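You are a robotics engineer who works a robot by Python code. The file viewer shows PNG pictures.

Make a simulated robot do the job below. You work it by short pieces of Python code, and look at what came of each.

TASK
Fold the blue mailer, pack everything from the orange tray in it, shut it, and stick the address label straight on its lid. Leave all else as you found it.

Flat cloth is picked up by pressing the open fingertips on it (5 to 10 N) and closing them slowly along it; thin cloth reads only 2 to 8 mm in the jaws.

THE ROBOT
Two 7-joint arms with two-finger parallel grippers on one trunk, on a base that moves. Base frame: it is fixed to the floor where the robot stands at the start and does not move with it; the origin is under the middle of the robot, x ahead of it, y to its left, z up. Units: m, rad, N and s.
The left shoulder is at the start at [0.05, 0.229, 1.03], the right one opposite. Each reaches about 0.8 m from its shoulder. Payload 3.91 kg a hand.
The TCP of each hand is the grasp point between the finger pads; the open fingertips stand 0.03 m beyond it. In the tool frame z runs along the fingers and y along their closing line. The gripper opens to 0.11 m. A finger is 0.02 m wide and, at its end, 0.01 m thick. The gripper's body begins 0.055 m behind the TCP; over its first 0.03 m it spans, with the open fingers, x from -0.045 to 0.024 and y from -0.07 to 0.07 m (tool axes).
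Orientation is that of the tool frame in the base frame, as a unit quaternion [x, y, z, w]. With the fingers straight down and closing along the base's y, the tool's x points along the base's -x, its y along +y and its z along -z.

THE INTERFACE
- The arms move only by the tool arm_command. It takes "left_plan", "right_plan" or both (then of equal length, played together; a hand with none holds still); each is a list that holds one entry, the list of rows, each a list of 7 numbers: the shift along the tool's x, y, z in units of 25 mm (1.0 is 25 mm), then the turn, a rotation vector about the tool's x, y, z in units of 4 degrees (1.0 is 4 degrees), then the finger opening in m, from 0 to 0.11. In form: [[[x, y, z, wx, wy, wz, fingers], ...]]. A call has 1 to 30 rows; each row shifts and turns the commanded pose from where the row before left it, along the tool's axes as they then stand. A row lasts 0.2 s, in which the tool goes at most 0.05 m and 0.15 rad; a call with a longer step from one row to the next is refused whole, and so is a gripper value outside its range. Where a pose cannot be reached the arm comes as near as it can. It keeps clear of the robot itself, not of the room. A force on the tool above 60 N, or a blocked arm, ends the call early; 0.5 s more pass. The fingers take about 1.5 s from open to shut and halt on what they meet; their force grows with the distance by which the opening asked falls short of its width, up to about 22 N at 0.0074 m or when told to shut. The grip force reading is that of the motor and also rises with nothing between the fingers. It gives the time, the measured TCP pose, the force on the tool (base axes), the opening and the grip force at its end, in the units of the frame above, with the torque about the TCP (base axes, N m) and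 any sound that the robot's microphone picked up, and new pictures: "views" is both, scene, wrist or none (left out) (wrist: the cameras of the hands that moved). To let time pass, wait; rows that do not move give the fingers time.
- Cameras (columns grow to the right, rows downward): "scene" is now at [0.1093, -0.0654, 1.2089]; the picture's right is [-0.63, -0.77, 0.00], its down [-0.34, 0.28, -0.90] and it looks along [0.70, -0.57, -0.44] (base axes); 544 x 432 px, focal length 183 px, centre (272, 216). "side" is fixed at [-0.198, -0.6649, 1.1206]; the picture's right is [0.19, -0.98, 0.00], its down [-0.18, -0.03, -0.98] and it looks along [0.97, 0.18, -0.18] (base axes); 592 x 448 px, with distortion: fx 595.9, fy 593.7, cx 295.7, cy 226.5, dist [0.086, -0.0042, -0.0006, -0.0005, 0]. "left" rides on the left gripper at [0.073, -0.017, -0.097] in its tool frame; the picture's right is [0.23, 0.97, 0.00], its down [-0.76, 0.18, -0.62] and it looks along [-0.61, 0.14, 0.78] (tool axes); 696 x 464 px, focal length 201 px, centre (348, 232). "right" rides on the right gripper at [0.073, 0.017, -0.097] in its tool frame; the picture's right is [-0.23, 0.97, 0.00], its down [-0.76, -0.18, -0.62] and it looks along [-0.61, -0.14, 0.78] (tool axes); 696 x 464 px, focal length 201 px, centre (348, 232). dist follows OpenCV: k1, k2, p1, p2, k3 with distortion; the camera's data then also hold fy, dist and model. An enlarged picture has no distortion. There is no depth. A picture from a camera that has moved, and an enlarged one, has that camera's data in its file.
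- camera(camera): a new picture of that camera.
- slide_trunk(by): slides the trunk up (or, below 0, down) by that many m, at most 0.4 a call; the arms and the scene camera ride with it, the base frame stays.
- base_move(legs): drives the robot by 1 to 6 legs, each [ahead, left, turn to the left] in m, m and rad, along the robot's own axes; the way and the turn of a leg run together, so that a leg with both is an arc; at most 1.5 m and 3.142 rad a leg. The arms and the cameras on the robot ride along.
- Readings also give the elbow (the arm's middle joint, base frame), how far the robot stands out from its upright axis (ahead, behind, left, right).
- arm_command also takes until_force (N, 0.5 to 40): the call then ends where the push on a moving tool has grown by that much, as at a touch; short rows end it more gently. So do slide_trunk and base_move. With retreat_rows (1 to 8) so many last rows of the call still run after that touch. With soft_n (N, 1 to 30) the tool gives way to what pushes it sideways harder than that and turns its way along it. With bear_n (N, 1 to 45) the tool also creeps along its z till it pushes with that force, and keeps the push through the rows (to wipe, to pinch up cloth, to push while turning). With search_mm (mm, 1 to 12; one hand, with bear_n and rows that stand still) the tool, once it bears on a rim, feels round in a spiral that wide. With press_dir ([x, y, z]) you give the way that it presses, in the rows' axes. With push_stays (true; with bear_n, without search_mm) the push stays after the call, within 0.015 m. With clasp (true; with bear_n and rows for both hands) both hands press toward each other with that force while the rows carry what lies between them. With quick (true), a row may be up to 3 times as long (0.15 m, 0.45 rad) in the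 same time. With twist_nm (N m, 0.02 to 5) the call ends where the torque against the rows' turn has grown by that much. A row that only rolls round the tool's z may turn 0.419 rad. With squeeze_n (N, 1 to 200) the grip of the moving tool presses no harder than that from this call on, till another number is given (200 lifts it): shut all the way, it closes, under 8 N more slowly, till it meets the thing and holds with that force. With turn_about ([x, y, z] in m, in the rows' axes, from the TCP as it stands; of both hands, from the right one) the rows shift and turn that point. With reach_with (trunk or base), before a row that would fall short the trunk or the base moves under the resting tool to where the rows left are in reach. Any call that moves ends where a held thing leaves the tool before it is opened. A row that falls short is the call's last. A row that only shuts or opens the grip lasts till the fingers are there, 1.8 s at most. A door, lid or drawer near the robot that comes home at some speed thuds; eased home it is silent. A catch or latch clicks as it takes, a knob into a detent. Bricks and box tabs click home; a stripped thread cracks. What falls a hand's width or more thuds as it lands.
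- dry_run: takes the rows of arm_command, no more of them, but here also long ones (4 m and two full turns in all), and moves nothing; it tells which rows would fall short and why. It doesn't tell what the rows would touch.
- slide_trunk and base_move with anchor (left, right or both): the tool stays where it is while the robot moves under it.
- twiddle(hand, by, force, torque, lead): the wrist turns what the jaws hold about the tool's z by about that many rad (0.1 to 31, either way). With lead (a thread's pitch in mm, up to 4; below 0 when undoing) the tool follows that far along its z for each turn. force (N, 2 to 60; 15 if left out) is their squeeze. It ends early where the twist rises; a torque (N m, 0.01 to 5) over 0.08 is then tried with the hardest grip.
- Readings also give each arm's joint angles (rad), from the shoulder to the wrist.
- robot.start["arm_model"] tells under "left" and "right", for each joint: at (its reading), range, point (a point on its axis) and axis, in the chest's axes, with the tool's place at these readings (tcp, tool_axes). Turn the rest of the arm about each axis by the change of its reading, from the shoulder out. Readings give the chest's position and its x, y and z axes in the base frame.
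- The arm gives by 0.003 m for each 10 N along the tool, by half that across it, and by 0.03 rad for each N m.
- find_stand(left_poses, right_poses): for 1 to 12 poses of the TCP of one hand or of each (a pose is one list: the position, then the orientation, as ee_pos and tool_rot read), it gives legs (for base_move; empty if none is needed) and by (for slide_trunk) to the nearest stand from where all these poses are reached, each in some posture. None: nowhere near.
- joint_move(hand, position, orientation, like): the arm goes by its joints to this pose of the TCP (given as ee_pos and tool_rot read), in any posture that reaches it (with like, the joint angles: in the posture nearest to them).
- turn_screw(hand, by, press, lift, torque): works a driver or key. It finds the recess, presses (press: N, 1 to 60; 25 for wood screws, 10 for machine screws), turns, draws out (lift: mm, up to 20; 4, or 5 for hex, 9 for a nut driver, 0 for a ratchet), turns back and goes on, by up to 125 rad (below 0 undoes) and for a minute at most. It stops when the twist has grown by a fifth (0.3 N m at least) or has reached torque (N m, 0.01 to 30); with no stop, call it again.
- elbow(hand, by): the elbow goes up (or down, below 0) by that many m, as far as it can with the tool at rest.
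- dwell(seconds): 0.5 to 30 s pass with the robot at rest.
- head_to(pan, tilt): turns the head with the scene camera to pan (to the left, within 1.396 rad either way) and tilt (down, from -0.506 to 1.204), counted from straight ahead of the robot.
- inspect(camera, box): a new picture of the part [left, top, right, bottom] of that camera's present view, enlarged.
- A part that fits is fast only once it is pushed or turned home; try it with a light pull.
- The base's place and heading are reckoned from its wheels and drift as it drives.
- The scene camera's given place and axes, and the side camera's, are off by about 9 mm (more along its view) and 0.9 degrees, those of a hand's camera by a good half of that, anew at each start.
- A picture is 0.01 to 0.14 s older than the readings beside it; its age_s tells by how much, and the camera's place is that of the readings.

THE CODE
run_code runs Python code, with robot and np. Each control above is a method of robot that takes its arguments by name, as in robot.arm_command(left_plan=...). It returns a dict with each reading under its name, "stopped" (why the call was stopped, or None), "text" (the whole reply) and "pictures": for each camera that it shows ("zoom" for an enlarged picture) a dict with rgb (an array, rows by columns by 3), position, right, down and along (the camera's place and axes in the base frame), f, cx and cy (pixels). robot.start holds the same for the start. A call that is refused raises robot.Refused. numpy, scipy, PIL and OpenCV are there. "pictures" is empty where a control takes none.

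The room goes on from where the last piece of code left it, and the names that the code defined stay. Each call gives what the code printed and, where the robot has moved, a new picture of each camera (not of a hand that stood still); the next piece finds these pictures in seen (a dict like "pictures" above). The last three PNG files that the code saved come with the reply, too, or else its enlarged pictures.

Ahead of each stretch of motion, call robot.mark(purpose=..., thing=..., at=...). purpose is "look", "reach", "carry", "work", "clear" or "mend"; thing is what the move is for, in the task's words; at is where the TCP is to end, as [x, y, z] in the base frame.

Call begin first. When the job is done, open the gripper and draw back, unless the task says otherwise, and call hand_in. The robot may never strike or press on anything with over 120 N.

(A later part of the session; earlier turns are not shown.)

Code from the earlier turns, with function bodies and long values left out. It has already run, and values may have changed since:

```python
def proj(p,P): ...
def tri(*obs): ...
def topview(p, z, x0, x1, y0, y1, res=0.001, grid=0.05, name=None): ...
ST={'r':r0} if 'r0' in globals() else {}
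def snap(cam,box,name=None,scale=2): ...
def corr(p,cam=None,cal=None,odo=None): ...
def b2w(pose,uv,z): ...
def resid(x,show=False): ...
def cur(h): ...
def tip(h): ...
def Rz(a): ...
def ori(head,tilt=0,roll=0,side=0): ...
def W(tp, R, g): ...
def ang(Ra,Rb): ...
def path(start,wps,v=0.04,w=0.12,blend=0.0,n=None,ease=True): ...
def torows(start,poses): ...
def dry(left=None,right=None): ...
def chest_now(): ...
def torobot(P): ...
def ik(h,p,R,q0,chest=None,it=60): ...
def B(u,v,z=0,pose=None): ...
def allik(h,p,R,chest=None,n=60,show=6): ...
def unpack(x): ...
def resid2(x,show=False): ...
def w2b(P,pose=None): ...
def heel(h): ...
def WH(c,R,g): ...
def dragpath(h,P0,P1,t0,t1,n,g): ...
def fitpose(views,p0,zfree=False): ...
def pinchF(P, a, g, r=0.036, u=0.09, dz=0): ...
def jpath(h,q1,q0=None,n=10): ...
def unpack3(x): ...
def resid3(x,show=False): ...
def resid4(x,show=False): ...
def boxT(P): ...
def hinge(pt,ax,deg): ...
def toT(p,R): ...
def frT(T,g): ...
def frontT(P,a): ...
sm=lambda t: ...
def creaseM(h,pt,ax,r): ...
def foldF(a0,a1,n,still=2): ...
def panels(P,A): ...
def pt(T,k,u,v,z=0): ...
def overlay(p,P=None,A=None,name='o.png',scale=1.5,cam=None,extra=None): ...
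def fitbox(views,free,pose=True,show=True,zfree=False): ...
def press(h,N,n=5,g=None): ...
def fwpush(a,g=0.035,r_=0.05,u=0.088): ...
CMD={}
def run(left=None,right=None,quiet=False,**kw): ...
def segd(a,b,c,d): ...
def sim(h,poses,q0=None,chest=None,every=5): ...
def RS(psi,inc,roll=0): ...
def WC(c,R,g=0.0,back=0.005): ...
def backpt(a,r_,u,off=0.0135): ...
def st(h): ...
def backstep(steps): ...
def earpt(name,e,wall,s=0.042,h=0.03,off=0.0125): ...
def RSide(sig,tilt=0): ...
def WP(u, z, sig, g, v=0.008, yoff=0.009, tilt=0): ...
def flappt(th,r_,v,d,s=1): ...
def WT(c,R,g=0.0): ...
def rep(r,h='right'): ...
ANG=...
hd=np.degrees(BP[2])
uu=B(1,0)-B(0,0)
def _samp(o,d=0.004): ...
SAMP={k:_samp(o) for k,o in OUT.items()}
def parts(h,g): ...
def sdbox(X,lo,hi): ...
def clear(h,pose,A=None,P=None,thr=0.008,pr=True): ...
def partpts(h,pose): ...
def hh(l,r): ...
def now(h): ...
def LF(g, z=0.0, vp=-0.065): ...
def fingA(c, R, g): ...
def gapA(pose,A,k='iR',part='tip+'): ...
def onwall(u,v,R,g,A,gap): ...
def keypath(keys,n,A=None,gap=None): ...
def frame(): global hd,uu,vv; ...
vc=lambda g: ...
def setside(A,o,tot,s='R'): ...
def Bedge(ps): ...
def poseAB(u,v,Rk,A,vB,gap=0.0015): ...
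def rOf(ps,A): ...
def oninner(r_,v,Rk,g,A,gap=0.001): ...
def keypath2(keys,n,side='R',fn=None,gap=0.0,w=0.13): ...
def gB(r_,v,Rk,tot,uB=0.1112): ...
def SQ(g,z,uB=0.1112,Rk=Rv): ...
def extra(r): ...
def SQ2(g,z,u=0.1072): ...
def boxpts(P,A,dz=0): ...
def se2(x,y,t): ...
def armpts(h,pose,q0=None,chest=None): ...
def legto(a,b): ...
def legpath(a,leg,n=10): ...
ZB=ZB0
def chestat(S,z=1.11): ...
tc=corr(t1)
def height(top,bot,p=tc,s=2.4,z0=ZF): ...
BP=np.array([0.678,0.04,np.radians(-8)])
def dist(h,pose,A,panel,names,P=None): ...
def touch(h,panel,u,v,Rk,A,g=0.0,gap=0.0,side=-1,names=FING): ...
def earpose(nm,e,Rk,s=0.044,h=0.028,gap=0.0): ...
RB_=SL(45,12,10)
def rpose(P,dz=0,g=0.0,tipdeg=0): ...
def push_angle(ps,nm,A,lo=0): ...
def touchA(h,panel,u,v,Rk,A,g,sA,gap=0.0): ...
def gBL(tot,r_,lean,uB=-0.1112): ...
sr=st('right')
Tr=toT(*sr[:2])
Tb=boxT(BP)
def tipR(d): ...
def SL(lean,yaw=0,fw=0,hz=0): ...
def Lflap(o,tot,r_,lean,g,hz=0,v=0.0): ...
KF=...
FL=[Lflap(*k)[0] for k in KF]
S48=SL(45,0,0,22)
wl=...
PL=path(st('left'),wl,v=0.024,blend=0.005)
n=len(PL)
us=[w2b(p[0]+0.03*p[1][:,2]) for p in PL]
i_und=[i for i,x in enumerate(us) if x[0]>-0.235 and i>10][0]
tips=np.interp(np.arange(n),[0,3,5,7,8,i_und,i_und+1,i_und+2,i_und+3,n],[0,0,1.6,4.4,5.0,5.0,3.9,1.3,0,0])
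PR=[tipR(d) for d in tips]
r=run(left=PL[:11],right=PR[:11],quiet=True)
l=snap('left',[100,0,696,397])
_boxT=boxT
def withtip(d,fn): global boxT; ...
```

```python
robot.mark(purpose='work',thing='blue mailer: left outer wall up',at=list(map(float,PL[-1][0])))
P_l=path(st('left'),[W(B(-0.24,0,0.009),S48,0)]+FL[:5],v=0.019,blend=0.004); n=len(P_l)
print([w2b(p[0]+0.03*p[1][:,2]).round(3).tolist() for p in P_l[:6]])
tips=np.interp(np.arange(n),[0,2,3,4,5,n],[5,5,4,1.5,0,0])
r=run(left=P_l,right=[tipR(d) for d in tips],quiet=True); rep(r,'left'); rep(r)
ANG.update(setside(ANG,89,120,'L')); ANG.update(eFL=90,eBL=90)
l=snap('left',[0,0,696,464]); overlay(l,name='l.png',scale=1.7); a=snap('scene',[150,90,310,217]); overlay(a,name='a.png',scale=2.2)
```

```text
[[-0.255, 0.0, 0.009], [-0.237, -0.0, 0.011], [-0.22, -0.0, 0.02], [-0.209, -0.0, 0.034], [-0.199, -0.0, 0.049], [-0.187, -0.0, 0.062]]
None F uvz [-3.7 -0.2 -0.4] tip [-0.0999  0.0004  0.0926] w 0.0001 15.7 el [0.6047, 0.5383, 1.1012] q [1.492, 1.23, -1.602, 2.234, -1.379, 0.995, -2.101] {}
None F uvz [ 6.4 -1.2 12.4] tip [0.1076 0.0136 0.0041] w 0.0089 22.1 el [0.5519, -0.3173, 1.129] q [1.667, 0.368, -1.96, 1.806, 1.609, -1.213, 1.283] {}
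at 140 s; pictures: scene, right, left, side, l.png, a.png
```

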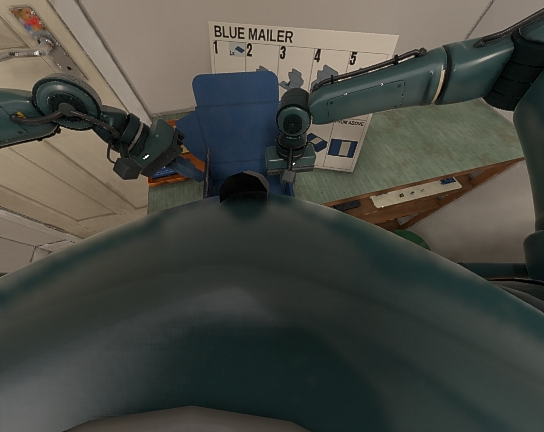

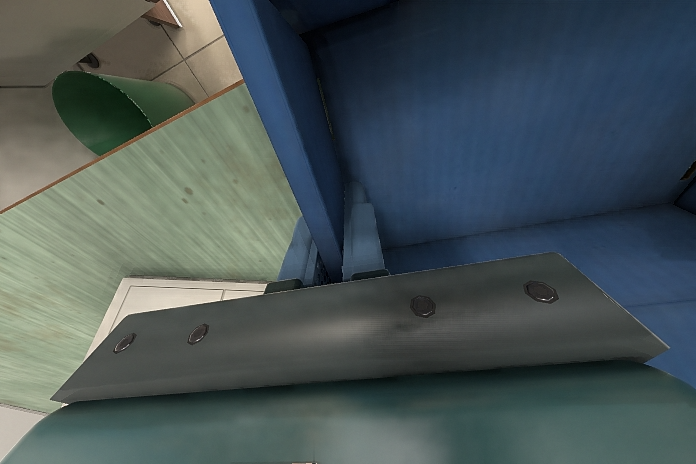

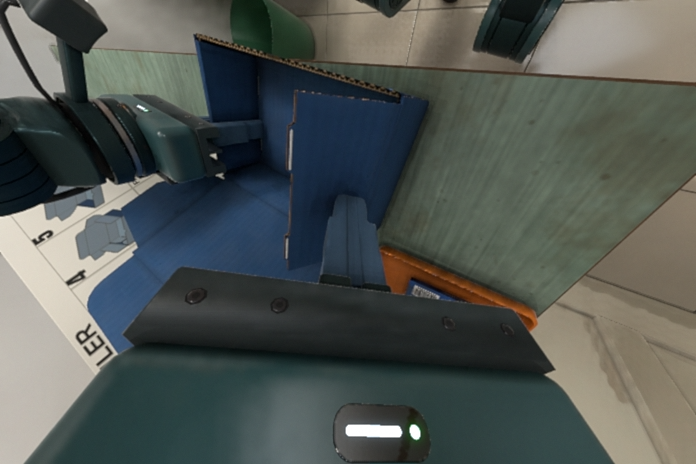

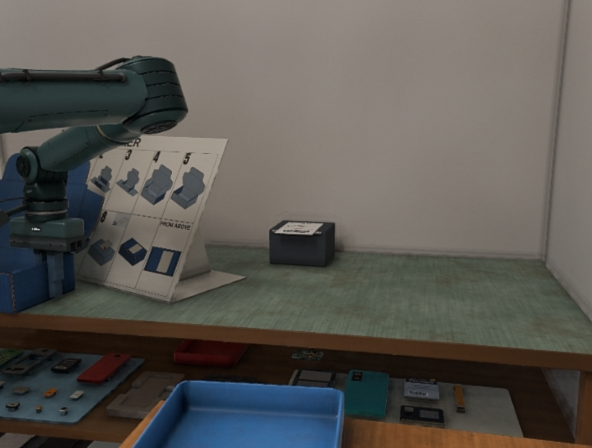

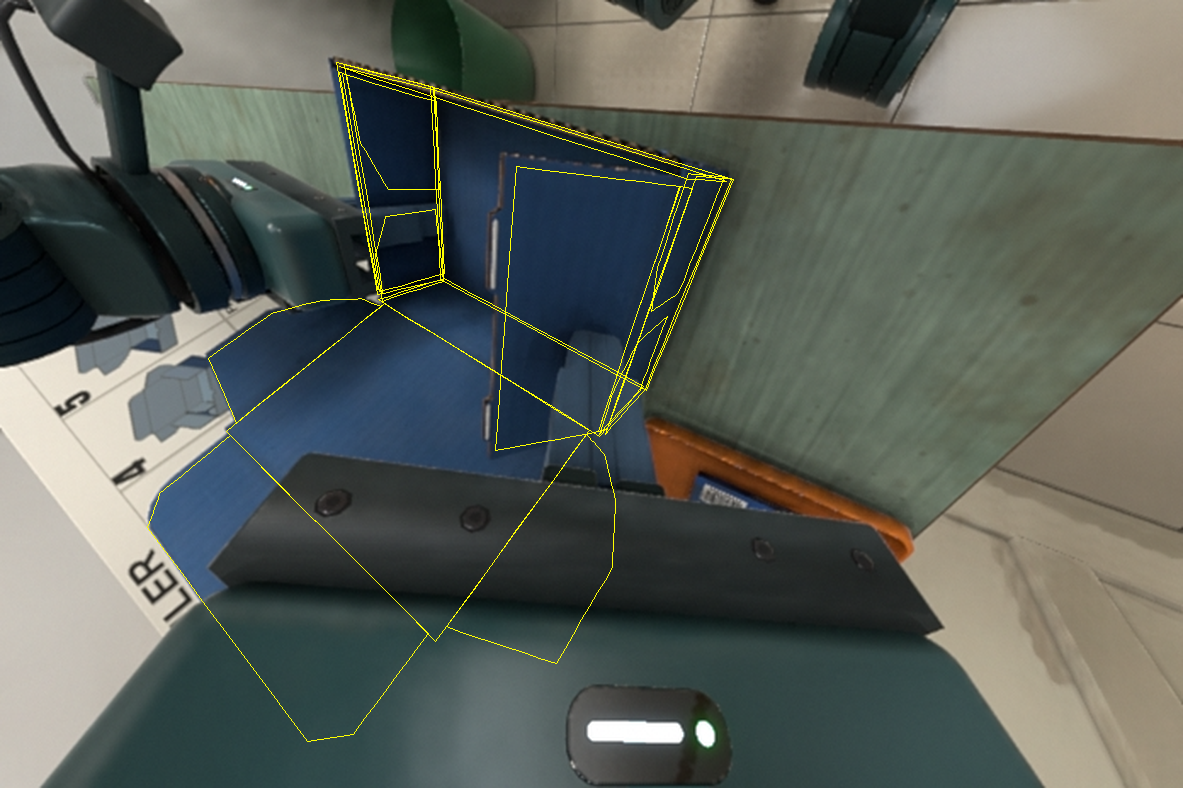

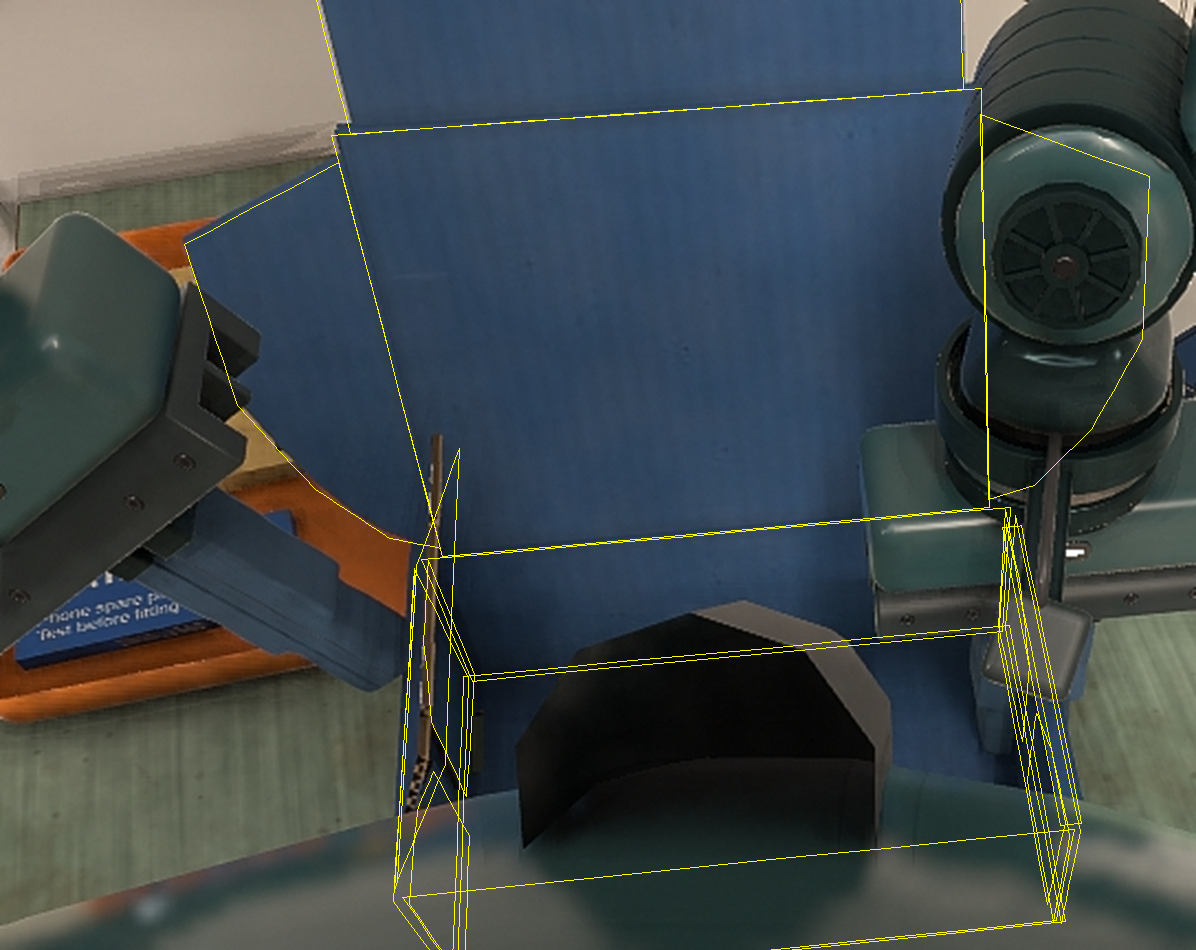

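```python
BP[:2]+=uu[:2]*0.001
FL=[Lflap(*k)[0] for k in KF]
P_l=path(st('left'),FL[5:],v=0.012,w=0.08,blend=0.002); print(len(P_l),[round(p[2],3) for p in P_l])
robot.mark(purpose='work',thing='blue mailer: left inner wall over the ears',at=list(map(float,P_l[-1][0])))
r=run(left=P_l,quiet=True,until_force=22); rep(r,'left'); rep(r)
ANG.update(setside(ANG,90,250,'L'))
l=snap('left',[0,0,696,464]); overlay(l,name='l.png',scale=1.7); rr=snap('right',[450,50,696,260],'r.png',1.5)
```

```text
11 [0.005, 0.014, 0.028, 0.043, 0.054, 0.051, 0.041, 0.039, 0.036, 0.032, 0.03]
None F uvz [ 1.5 -0.6  0.1] tip [-0.0956  0.0012  0.0063] w 0.0308 0.9 el [0.6882, 0.4365, 1.0961] q [1.534, 0.796, -1.822, 2.128, -1.738, 1.318, -1.669] {}
None F uvz [ 2.9 -1.3 11.9] tip [0.1055 0.0128 0.003 ] w 0.0089 21.8 el [0.555, -0.3196, 1.1326] q [1.667, 0.365, -1.96, 1.805, 1.609, -1.213, 1.286] {}
at 145 s; pictures: scene, left, side, l.png, r.png
```

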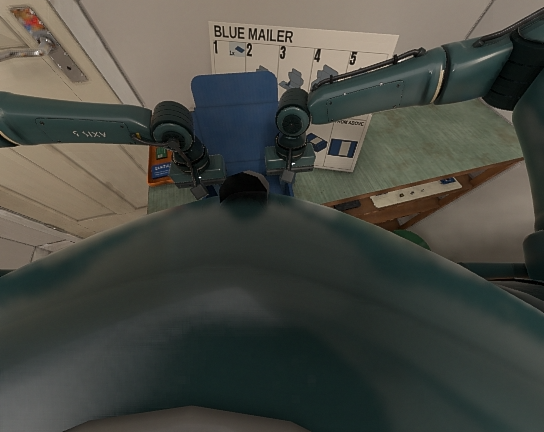

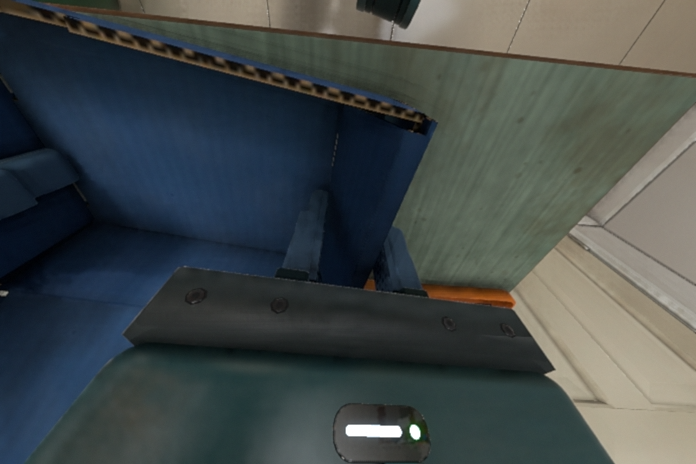

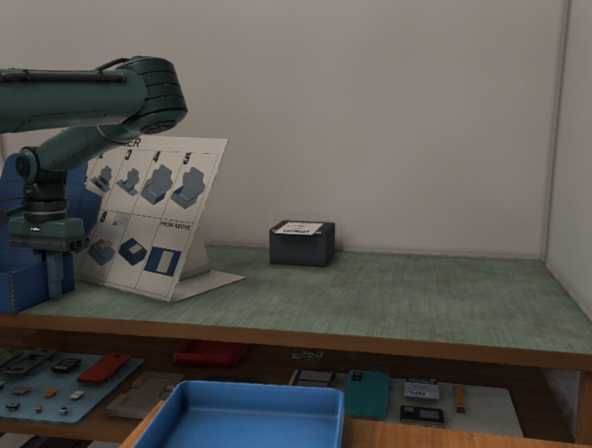

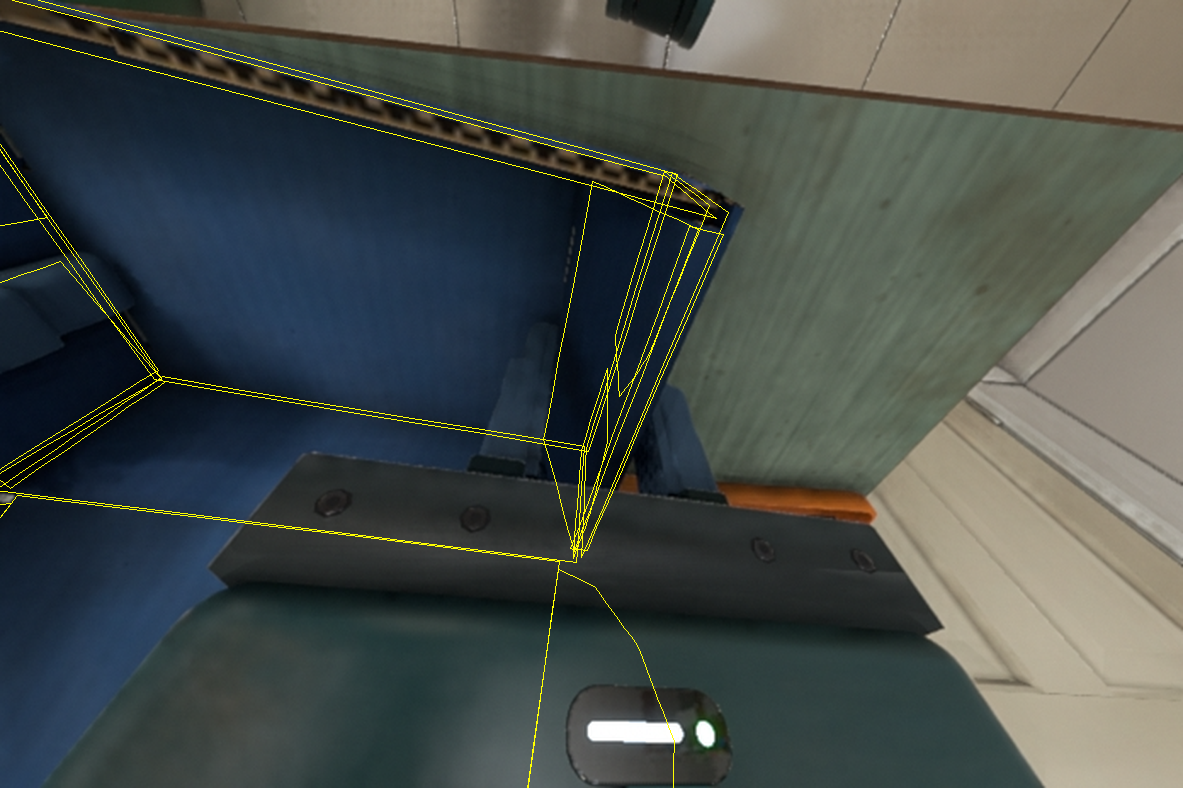

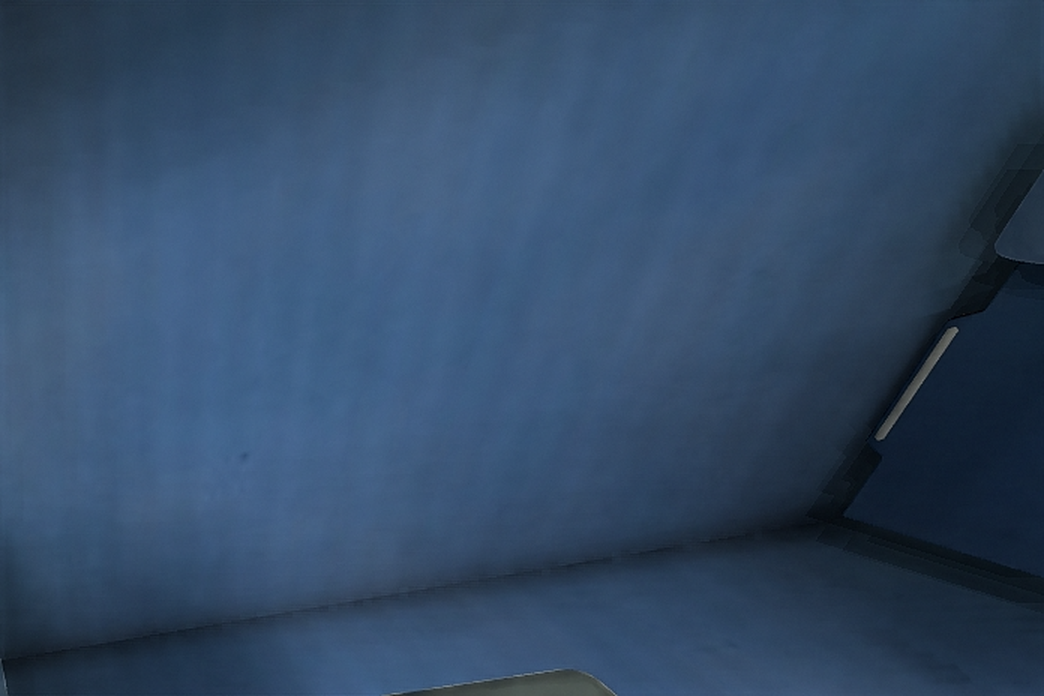

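```python
Rv=SL(0.5)
def SQL(g,z,uB=-0.1108): return W(B(uB+max(g,0.010)/2,0.0,z),Rv,g)
fin=[SQL(0.023,0.006),SQL(0.015,0.007),SQL(0.007,0.008),SQL(0,0.008),SQL(0,0.008),SQL(0,0.008),SQL(0,0.008)]
robot.mark(purpose='work',thing='blue mailer: press the left inner wall out till its tabs click',at=list(map(float,fin[-1][0])))
r=run(left=fin,quiet=True); rep(r,'left')
if r['left_gripper_width']<0.0115 and r.get('heard')!='click, click':
    fin=[SQL(0.0065,z) for z in(0.006,0.004,0.002,0.0,-0.001,-0.001)]
    r=run(left=fin,quiet=True); rep(r,'left')
rep(r); rr=snap('right',[560,110,696,226],'r.png',1.5); l=snap('left',[250,80,450,213],'l.png',1.5)
```

```text
None F uvz [0.1 1.7 1.8] tip [-0.1051  0.0014  0.0073] w 0.0087 21.7 el [0.6852, 0.4368, 1.0985] q [1.545, 0.806, -1.829, 2.131, -1.733, 1.346, -1.674] {}
None F uvz [-0.4 -0.1  8.1] tip [-0.1055  0.0011  0.0025] w 0.0098 8.0 el [0.6813, 0.4371, 1.0946] q [1.531, 0.806, -1.833, 2.126, -1.749, 1.333, -1.676] {'heard': 'click, click'}
None F uvz [ 1.2  1.  11.6] tip [0.104  0.0142 0.0025] w 0.0089 21.9 el [0.555, -0.3196, 1.1326] q [1.665, 0.365, -1.958, 1.803, 1.609, -1.211, 1.286] {'heard': 'click, click'}
at 148 s; pictures: scene, left, side, r.png, l.png
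```

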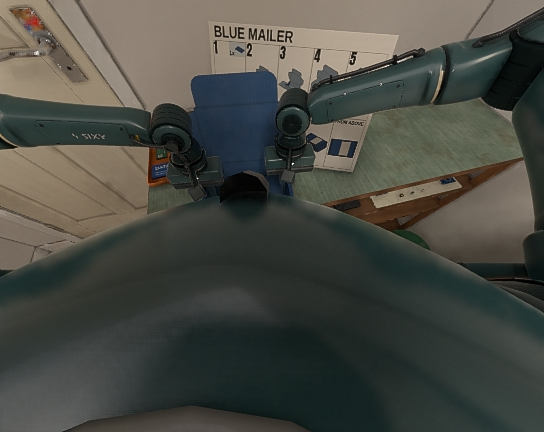

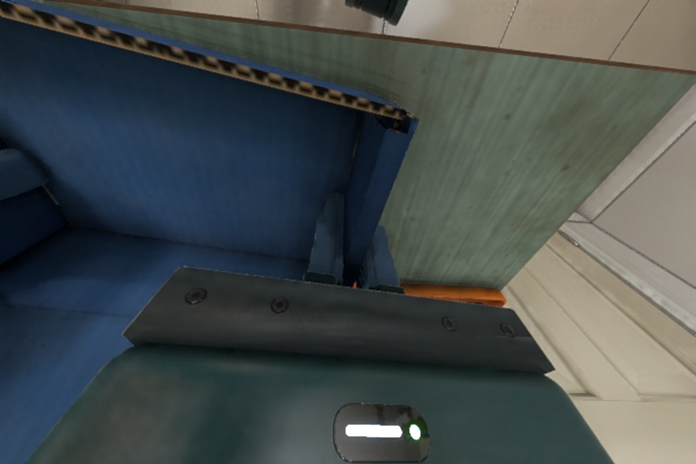

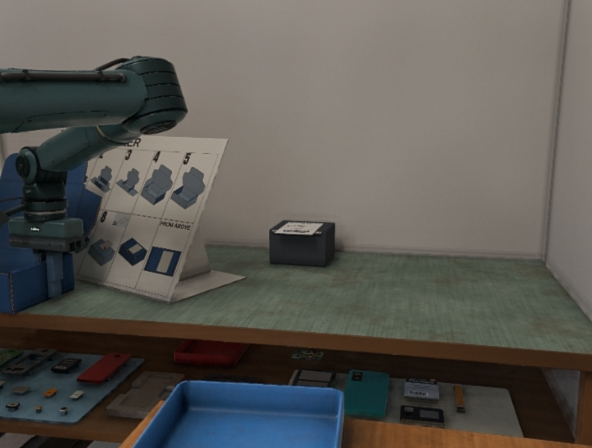

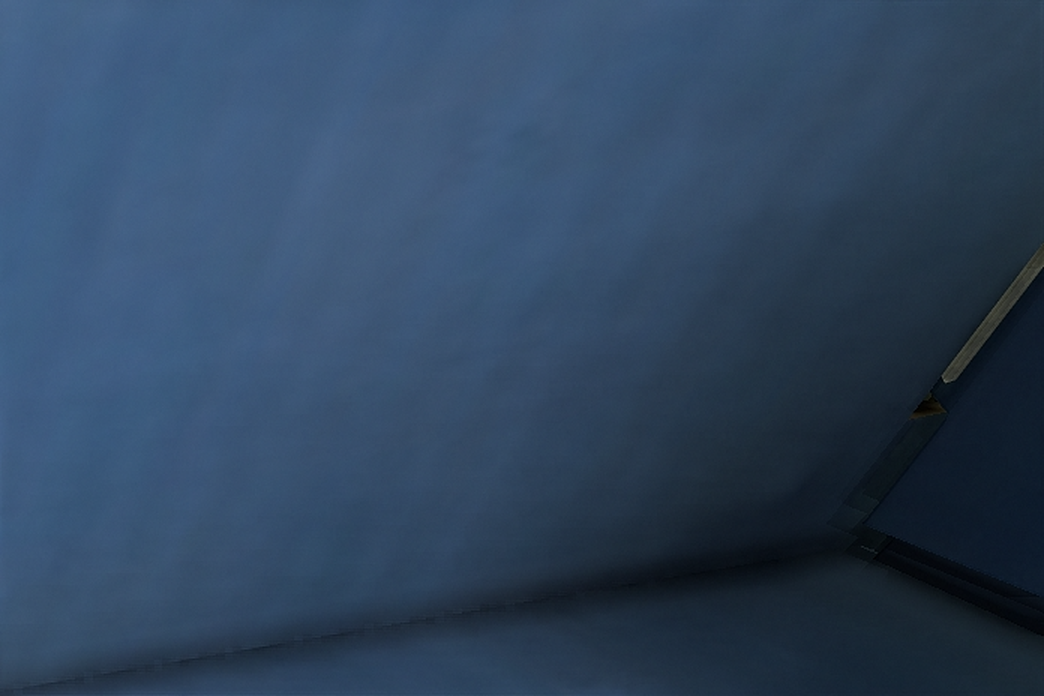

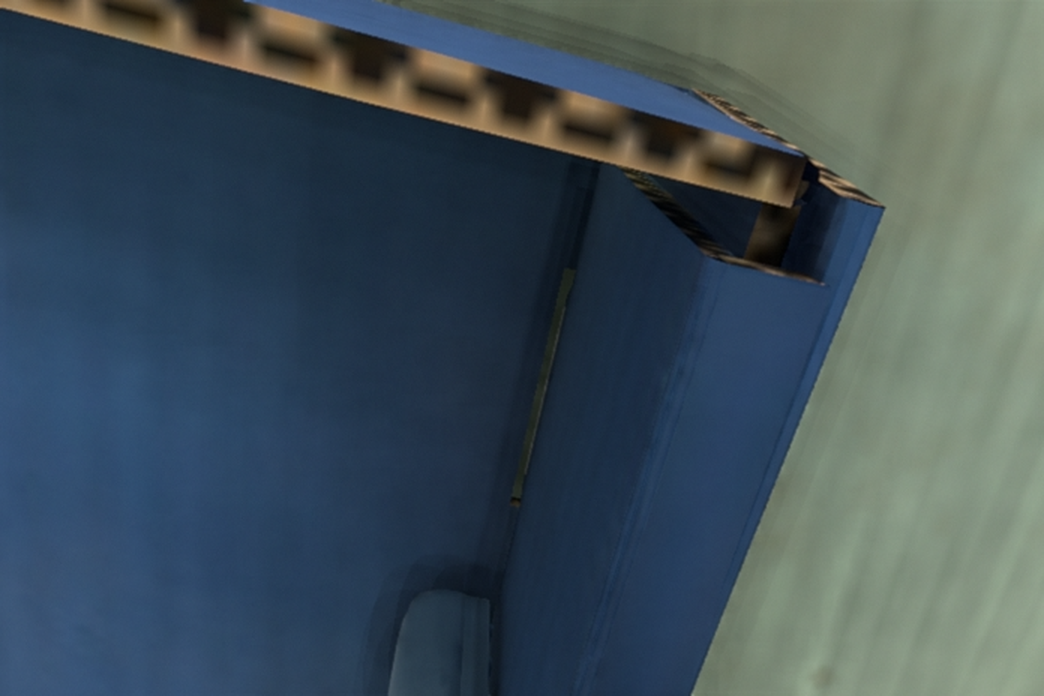

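```python
BP[:2]-=uu[:2]*0.0008
ANG.update(oL=90,sL=90,iL=90,eFL=90,eBL=90,F=87,B=86)
sl=st('left'); sr=st('right')
hov=W([0.945,0.222,0.868],ori(3.5),0.086)
wl=[W(B(-0.1055,0.0,0.008),sl[1],0.026),W(B(-0.108,0.0,0.08),sl[1],0.03),W([0.75,0.275,0.895],ori(-2),0.05),W([0.87,0.27,0.89],ori(2),0.08),hov]
PL=path(sl,wl,v=0.038,blend=0.015); n=len(PL)
wr=[W(B(0.1055,0.013,0.010),sr[1],0.026),W(B(0.108,0.011,0.085),sr[1],0.026),W(B(0.17,-0.015,0.16),ori(hd-45),0.026),W(B(0.23,-0.02,0.20),ori(hd-90),0.026)]
PR=path(sr,wr,v=0.038,w=0.135,blend=0.015); print(n,len(PR))
PL=path(sl,wl,blend=0.015,v=0.038,n=len(PR))
for i,(l_,r_) in enumerate(zip(PL,PR)): print(i,round(l_[2],3),clear('left',l_,pr=False,thr=0.02) if i>3 else '',clear('right',r_,pr=False,thr=0.02) if i>3 else clear('right',r_,pr=False,thr=0.003))
ql=sim('left',PL,every=5); qr=sim('right',PR,every=5)
```

```text
14 17
0 0.013  {'tip+/base': 2.0, 'tip-/base': 1.9, 'tip+/eBR': 2.9, 'mid+/eBR': 2.7, 'tip-/eBR': 1.4, 'mid-/eBR': 1.7, 'tip-/oR': -1.6, 'mid-/oR': -1.3, 'mid+/sR': -1.4, 'mid-/sR': -1.0, 'tip+/iR': -1.1, 'mid+/iR': -1.4}
1 0.024  {}
2 0.028  {}
3 0.029  {}
4 0.032 {'tip-/oL': 19.1, 'tip-/sL': 18.9, 'tip-/iL': 18.9} {}
5 0.036 {} {}
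6 0.04 {} {}
7 0.045 {} {}
8 0.049 {} {}
9 0.055 {} {}
10 0.062 {} {}
11 0.07 {} {}
12 0.077 {} {}
13 0.081 {} {}
14 0.083 {} {}
15 0.085 {} {}
16 0.086 {} {}
0 e0.000 [ 1.53  0.81 -1.83  2.12 -1.75  1.33 -1.68] el [0.68 0.44 1.1 ] wr [0.69 0.15 1.02]
5 e0.000 [ 1.69  0.98 -1.73  2.17 -1.54  1.48 -1.8 ] el [0.65 0.48 1.13] wr [0.71 0.19 1.11]
10 e0.000 [ 1.71  1.12 -1.73  1.88 -1.52  1.52 -2.14] el [0.62 0.52 1.13] wr [0.8  0.27 1.11]
15 e0.000 [ 1.62  0.72 -1.72  1.18 -1.49  1.47 -2.36] el [0.7  0.41 1.12] wr [0.93 0.23 1.09]
16 e0.000 [ 1.6   0.66 -1.72  1.09 -1.49  1.47 -2.39] el [0.7  0.4  1.12] wr [0.94 0.22 1.09]
{'cardL': (np.float64(0.074), 'body', 16)}
0 e0.000 [ 1.66  0.37 -1.95  1.8   1.61 -1.21  1.27] el [ 0.55 -0.32  1.13] wr [ 0.68 -0.07  1.02]
5 e0.000 [ 1.84  0.49 -1.82  1.91  1.78 -1.38  1.47] el [ 0.52 -0.34  1.18] wr [ 0.67 -0.09  1.13]
10 e0.000 [ 1.99  0.67 -1.8   2.03  1.89 -1.47  2.04] el [ 0.47 -0.38  1.21] wr [ 0.64 -0.13  1.19]
15 e0.000 [ 2.12  0.81 -1.85  2.03  1.96 -1.53  2.54] el [ 0.43 -0.4   1.22] wr [ 0.63 -0.18  1.22]
16 e0.000 [ 2.13  0.82 -1.86  2.03  1.97 -1.53  2.59] el [ 0.42 -0.41  1.23] wr [ 0.63 -0.19  1.22]
{}
at 148 s; pictures: none, as the robot has not moved
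```

```python
wr=[W(B(0.1055,0.013,0.012),sr[1],0.028),W(B(0.108,0.011,0.09),sr[1],0.028),W(B(0.165,-0.012,0.16),ori(hd+45),0.028),W(B(0.20,-0.015,0.20),ori(hd+90),0.028)]
PR=path(sr,wr,v=0.038,w=0.135,blend=0.012); PL=path(sl,wl,blend=0.012,v=0.038,n=len(PR))
print([w2b(p[0]+0.03*p[1][:,2]).round(3).tolist() for p in PR[:3]],[round(p[2],3) for p in PR[:3]],[w2b(p[0]+0.03*p[1][:,2]).round(3).tolist() for p in PL[:3]])
print([clear('right',p,pr=False,thr=0.015) for p in PR[3:]]); qr=sim('right',PR,every=8)
# open first, then rise
PR=[(sr[0]+[0,0,0.002],sr[1],0.016)]+[(p,R_,0.028) for p,R_,g in PR]; PL=[(sl[0]+[0,0,0.002],sl[1],0.016)]+[(p,R_,max(g,0.028)) for p,R_,g in PL]
robot.mark(purpose='reach',thing='phone in the orange tray',at=list(map(float,hov[0])))
r=run(left=PL,right=PR,quiet=True); rep(r,'left'); rep(r)
l=snap('left',[150,20,550,287],'l.png',1.9); a=snap('scene',[135,60,335,219]); overlay(a,name='a.png',scale=2.2)
```

```text
[[0.105, 0.014, 0.003], [0.105, 0.013, 0.01], [0.106, 0.012, 0.037]] [0.008, 0.023, 0.028] [[-0.105, 0.0, 0.002], [-0.106, -0.0, 0.009], [-0.106, -0.0, 0.035]]
[{'tip+/sR': 13.6, 'tip+/iR': 13.6}, {}, {}, {}, {}, {}, {}, {}, {}, {}, {}, {}, {}, {}]
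0 e0.000 [ 1.66  0.37 -1.95  1.8   1.61 -1.21  1.27] el [ 0.55 -0.32  1.13] wr [ 0.68 -0.07  1.02]
8 e0.000 [ 1.87  0.59 -1.73  1.98  1.81 -1.48  0.64] el [ 0.5  -0.37  1.19] wr [ 0.65 -0.11  1.16]
16 e0.000 [ 1.93  0.75 -1.62  2.    1.9  -1.64 -0.44] el [ 0.46 -0.4   1.19] wr [ 0.64 -0.16  1.22]
{}
None F uvz [-0.7 -0.4 -1. ] tip [-0.2163  0.2408  0.0649] w 0.0853 0.0 el [0.7071, 0.3926, 1.1155] q [1.628, 0.658, -1.751, 1.091, -1.464, 1.47, -2.396] {}
None F uvz [ 0.1  0.6 -0.4] tip [ 0.1995 -0.0147  0.1982] w 0.0279 0.1 el [0.4604, -0.3966, 1.1918] q [1.937, 0.738, -1.614, 1.995, 1.909, -1.651, -0.436] {}
at 152 s; pictures: scene, right, left, side, l.png, a.png
```

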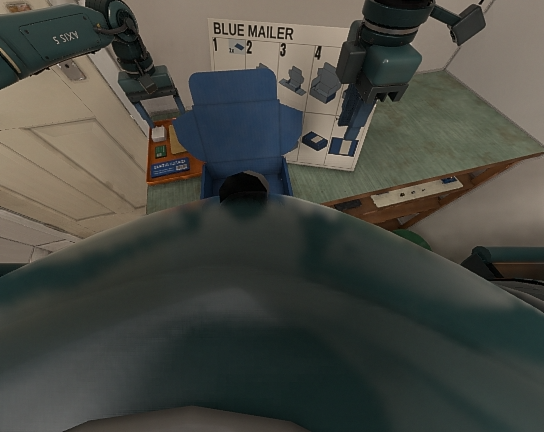

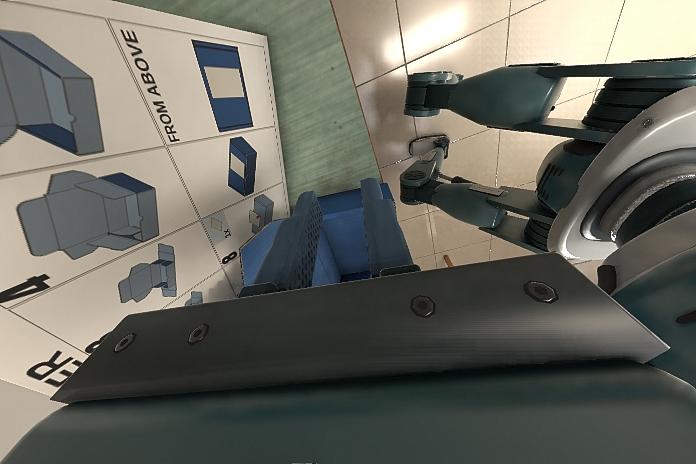

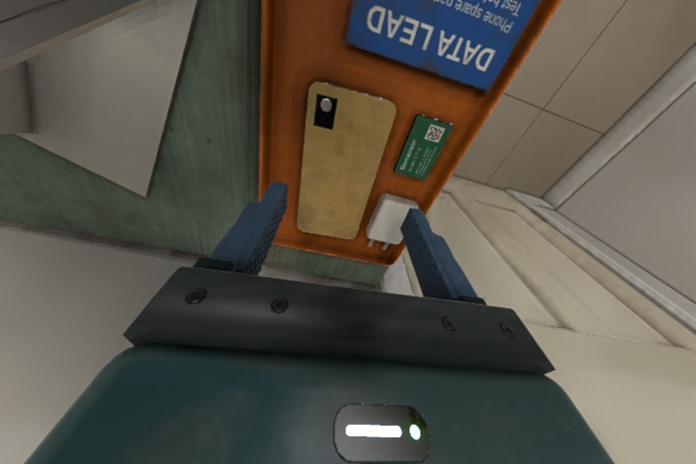

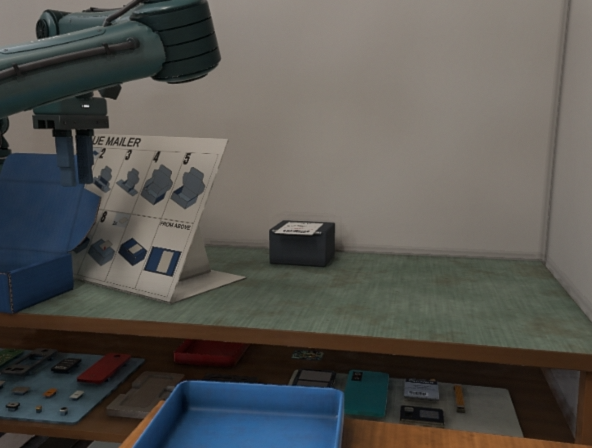

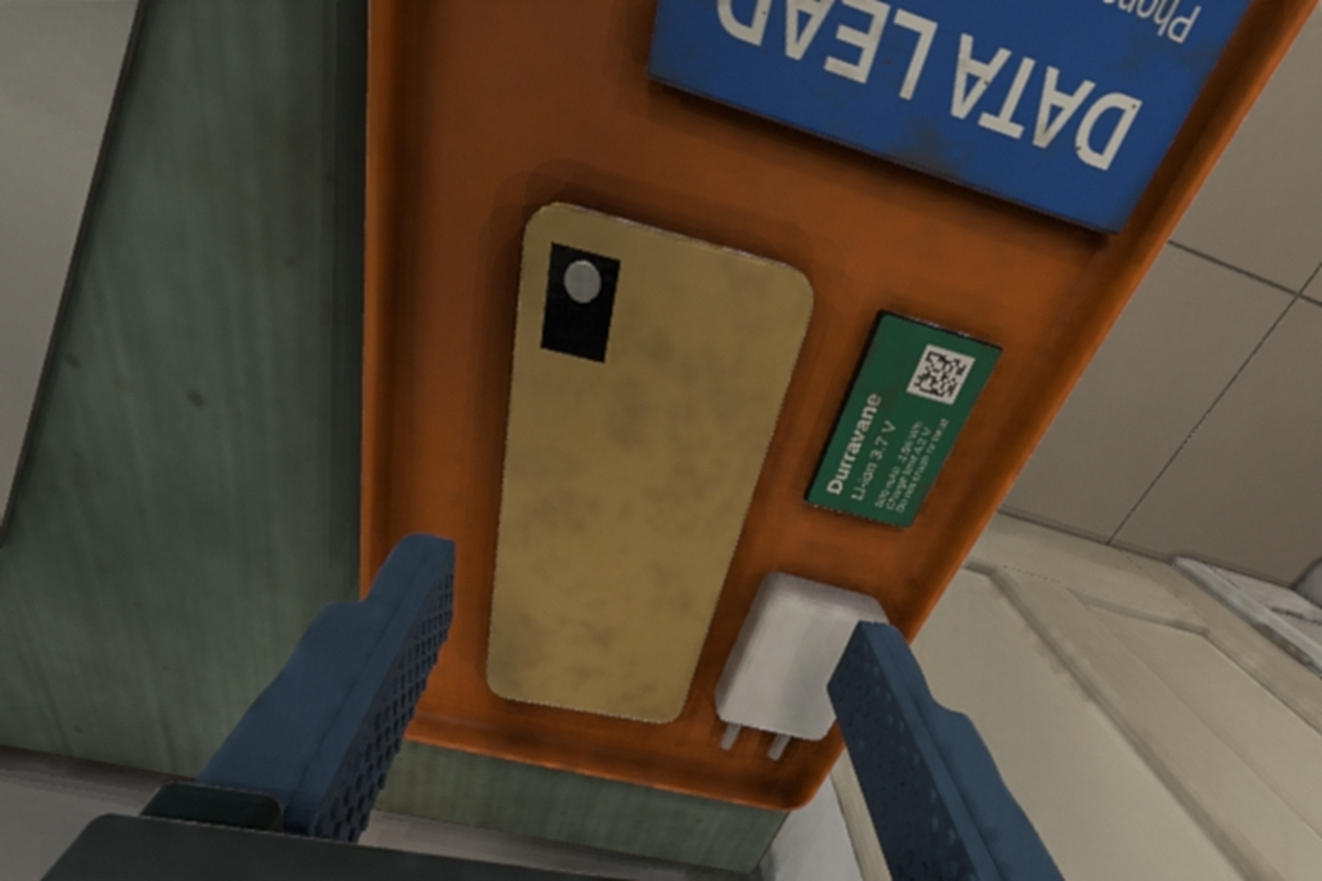

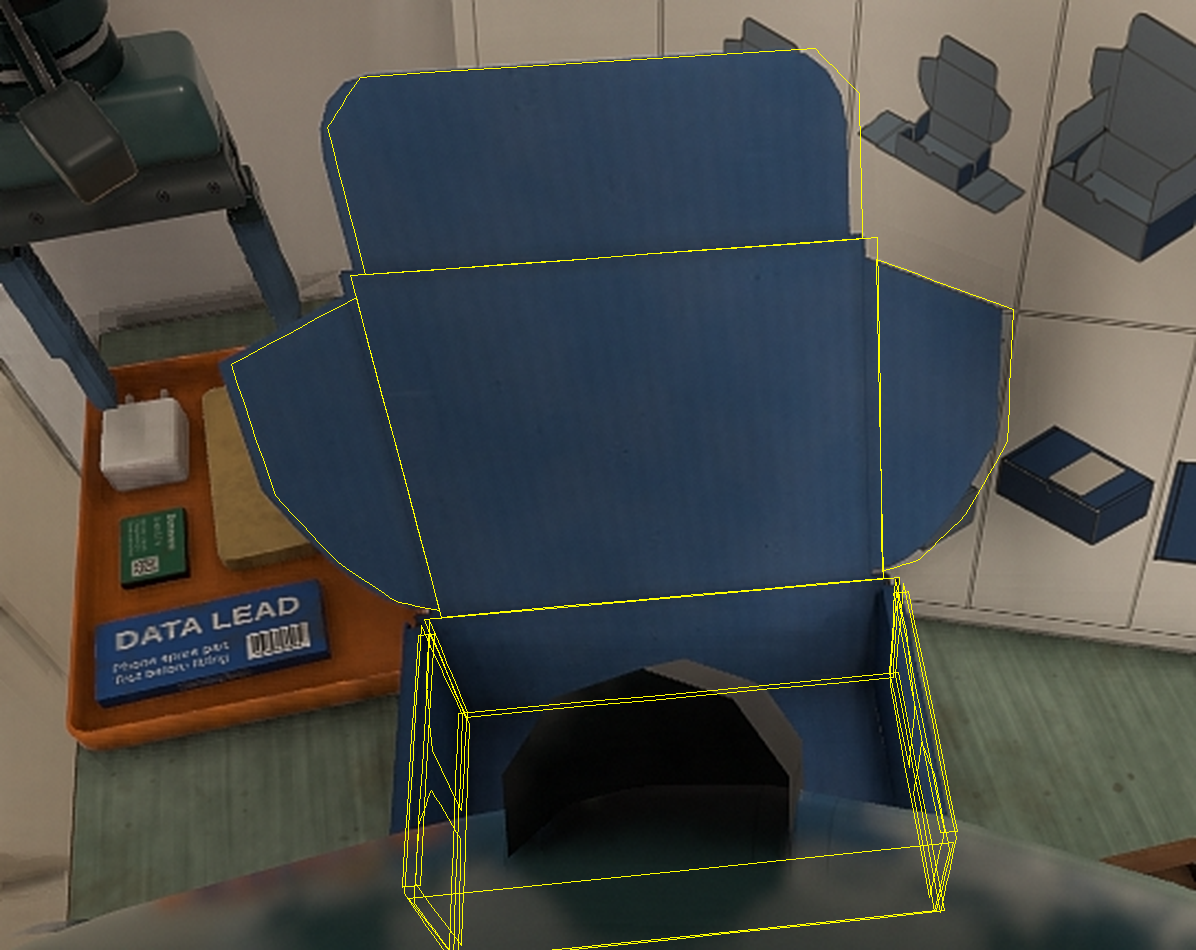

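```python
lc=corr(l); LV=l
def T2(a_,b_): 
    X,e=tri((lc,a_[0]/1.9,a_[1]/1.9),(tc,b_[0]/2.4,b_[1]/2.4)); return X.round(4),e[0]
for nm,prs in[('batt',[((881,311),(504,616)),((1002,348),(386,640)),((908,528),(385,518)),((806,501),(499,499))]),
  ('phone cam',[((552,242),(778,535)),((620,262),(724,547)),((605,363),(716,493)),((541,347),(771,483))]),
  ('lead',[((648,78),(744,630)),((1119,234),(340,713))]),('prong',[((727,748),(464,286)),((774,757),(400,295))]),
  ('chg',[((785,574),(488,412)),((875,600),(353,432)),((728,718),(485,300)),((825,740),(354,320))])]:
    print(nm,[T2(*p) for p in prs])
topview(lc,0.811,0.80,1.08,0.13,0.34,res=0.00028,grid=0.02,name='tv.png')
```

```text
batt [(array([0.8839, 0.2627, 0.8081]), 0.0015), (array([0.8829, 0.2957, 0.8079]), 0.0011), (array([0.9322, 0.2968, 0.8087]), 0.001), (array([0.9329, 0.2645, 0.8081]), 0.0011)]
phone cam [(array([0.8916, 0.1836, 0.813 ]), 0.0012), (array([0.8911, 0.1991, 0.8125]), 0.0013), (array([0.9121, 0.2002, 0.8141]), 0.0008), (array([0.913 , 0.1845, 0.8135]), 0.0008)]
lead [(array([0.8599, 0.1965, 0.8094]), 0.0009), (array([0.8553, 0.3061, 0.8103]), 0.001)]
prong [(array([1.0257, 0.2731, 0.8136]), 0.0005), (array([1.025 , 0.2916, 0.8144]), 0.0008)]
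chg [(array([0.9483, 0.2601, 0.8257]), 0.0001), (array([0.9509, 0.2949, 0.823 ]), 0.0041), (array([1.0058, 0.264 , 0.8215]), 0.0008), (array([1.0069, 0.3018, 0.8209]), 0.0004)]
at 152 s; pictures: tv.png
```

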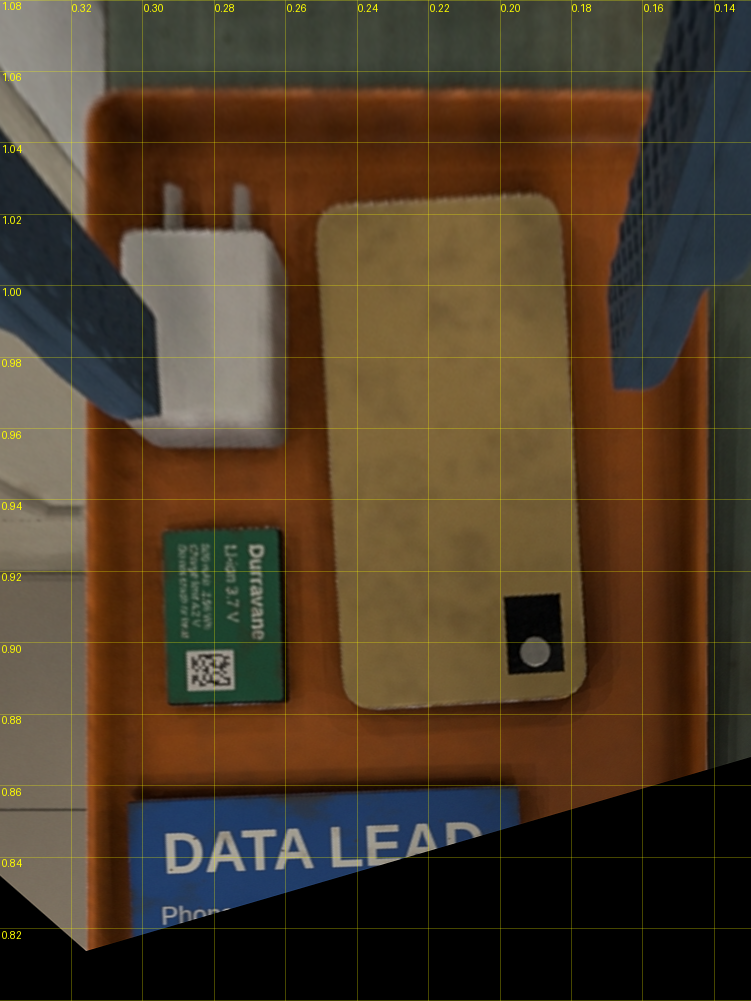

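```python
p,R=cur('left'); g=ST['left_gripper_width']
print([(proj(lc,p+R@[x,s*g/2,0.03])[0]*1.9).round(0) for s in(-1,1) for x in(0.01,-0.01)])
Rp=ori(3.2); cP=np.array([0.9435,0.2128])
PLd=path(st('left'),[W([*cP,0.835],Rp,0.077),W([*cP,0.812],Rp,0.077)],v=0.022,blend=0.005)
robot.mark(purpose='reach',thing='phone',at=[*map(float,cP),0.834])
r=run(left=PLd,quiet=True); rep(r,'left')
l=snap('left',[200,100,500,300],'l.png',1.7)
```

```text
[array([455., 532.]), array([452., 616.]), array([852., 611.]), array([818., 682.])]
None F uvz [0.3 0.1 0. ] tip [-0.2089  0.2388  0.0085] w 0.0773 0.2 el [0.7029, 0.3865, 1.091] q [1.531, 0.632, -1.765, 1.073, -1.497, 1.37, -2.382] {}
at 153 s; pictures: scene, left, side, l.png
```

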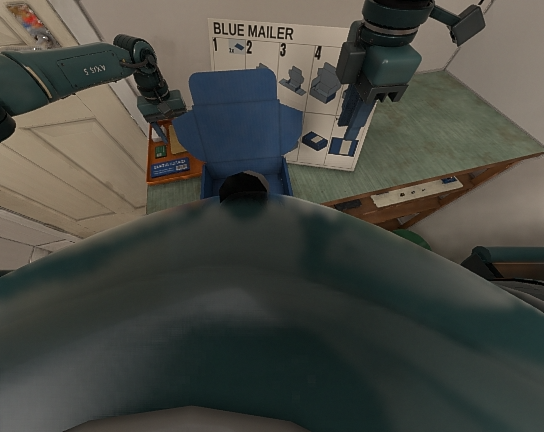

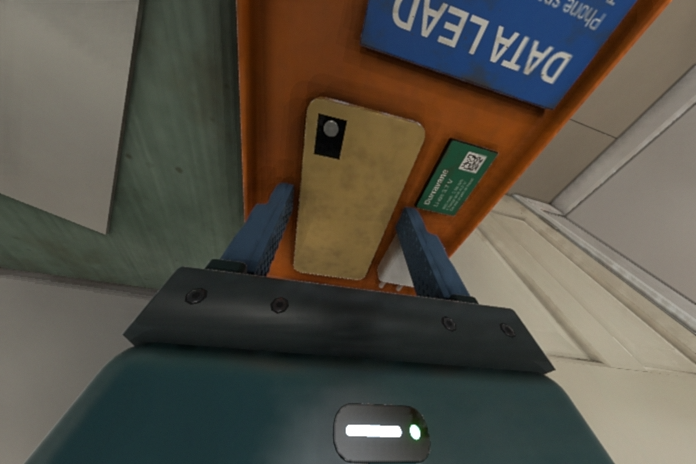

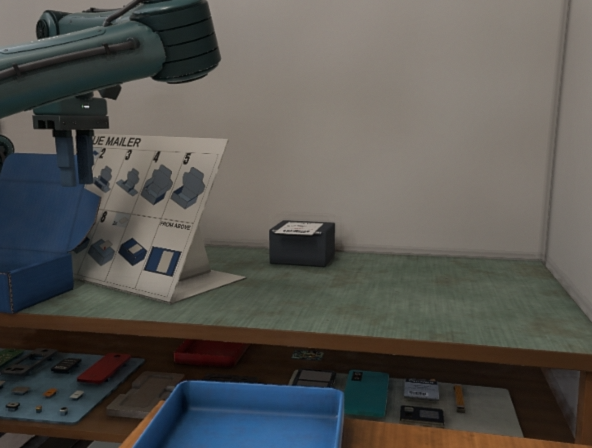

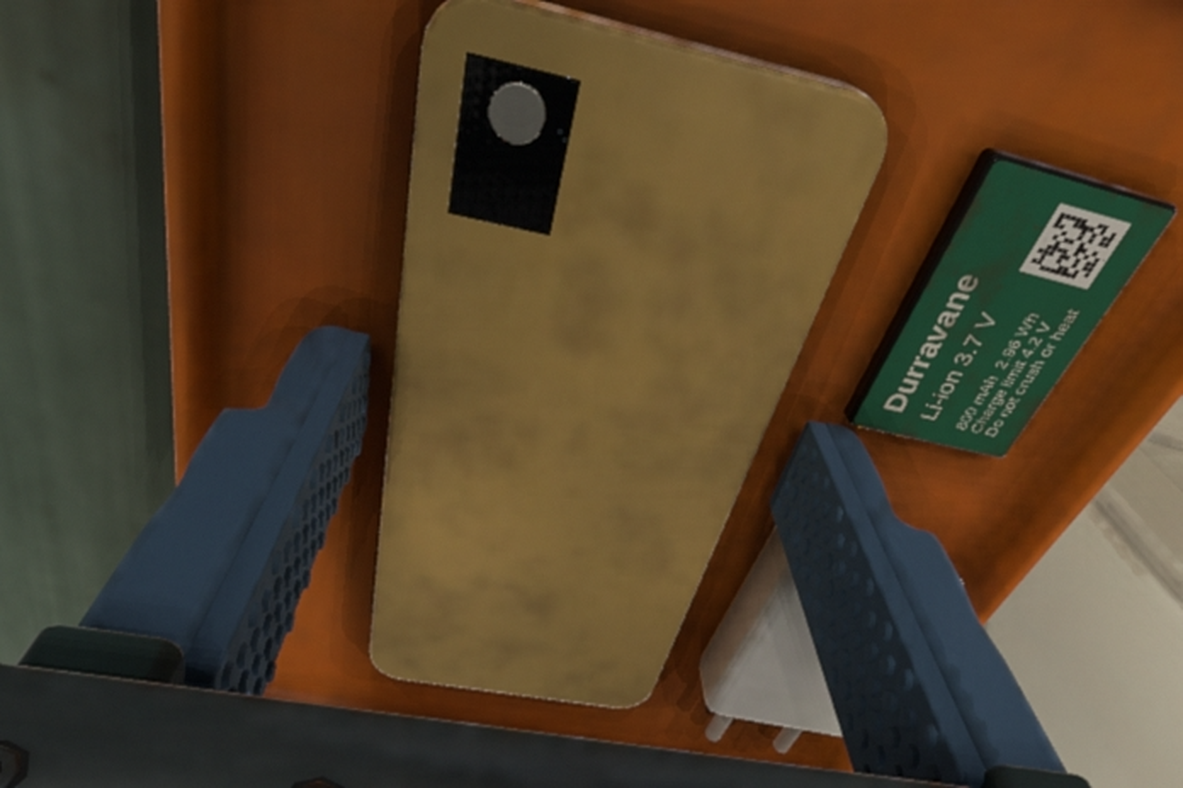

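```python
ps=[W([*cP,z],Rp,0.077) for z in(0.809,0.8065,0.8045,0.803,0.8015,0.800)]
r=run(left=ps,quiet=True,until_force=3); print(r['stopped'],tip('left'),r['left_force'])
zt=tip('left')[2]; CMD.pop('left',None)
ZG=zt+0.001
ps=[W([*cP,ZG],Rp,g) for g in(0.071,0.064,0.058,0.058)]
r=run(left=ps,quiet=True); print(r['stopped'],tip('left'),r['left_force'],r['left_gripper_width'],r['left_grasp_force'])
```

```text
stopped in row 3 (left hand): the force on the tool changed by as much as was asked; the commanded pose now lies on the row's line, as far along as the tool got [0.9438 0.213  0.8088] [-0.1, -0.5, 0.2]
None [0.9431 0.2145 0.8096] [0.8, -0.7, 0.2] 0.0674 21.6
at 156 s; pictures: scene, left, side
```

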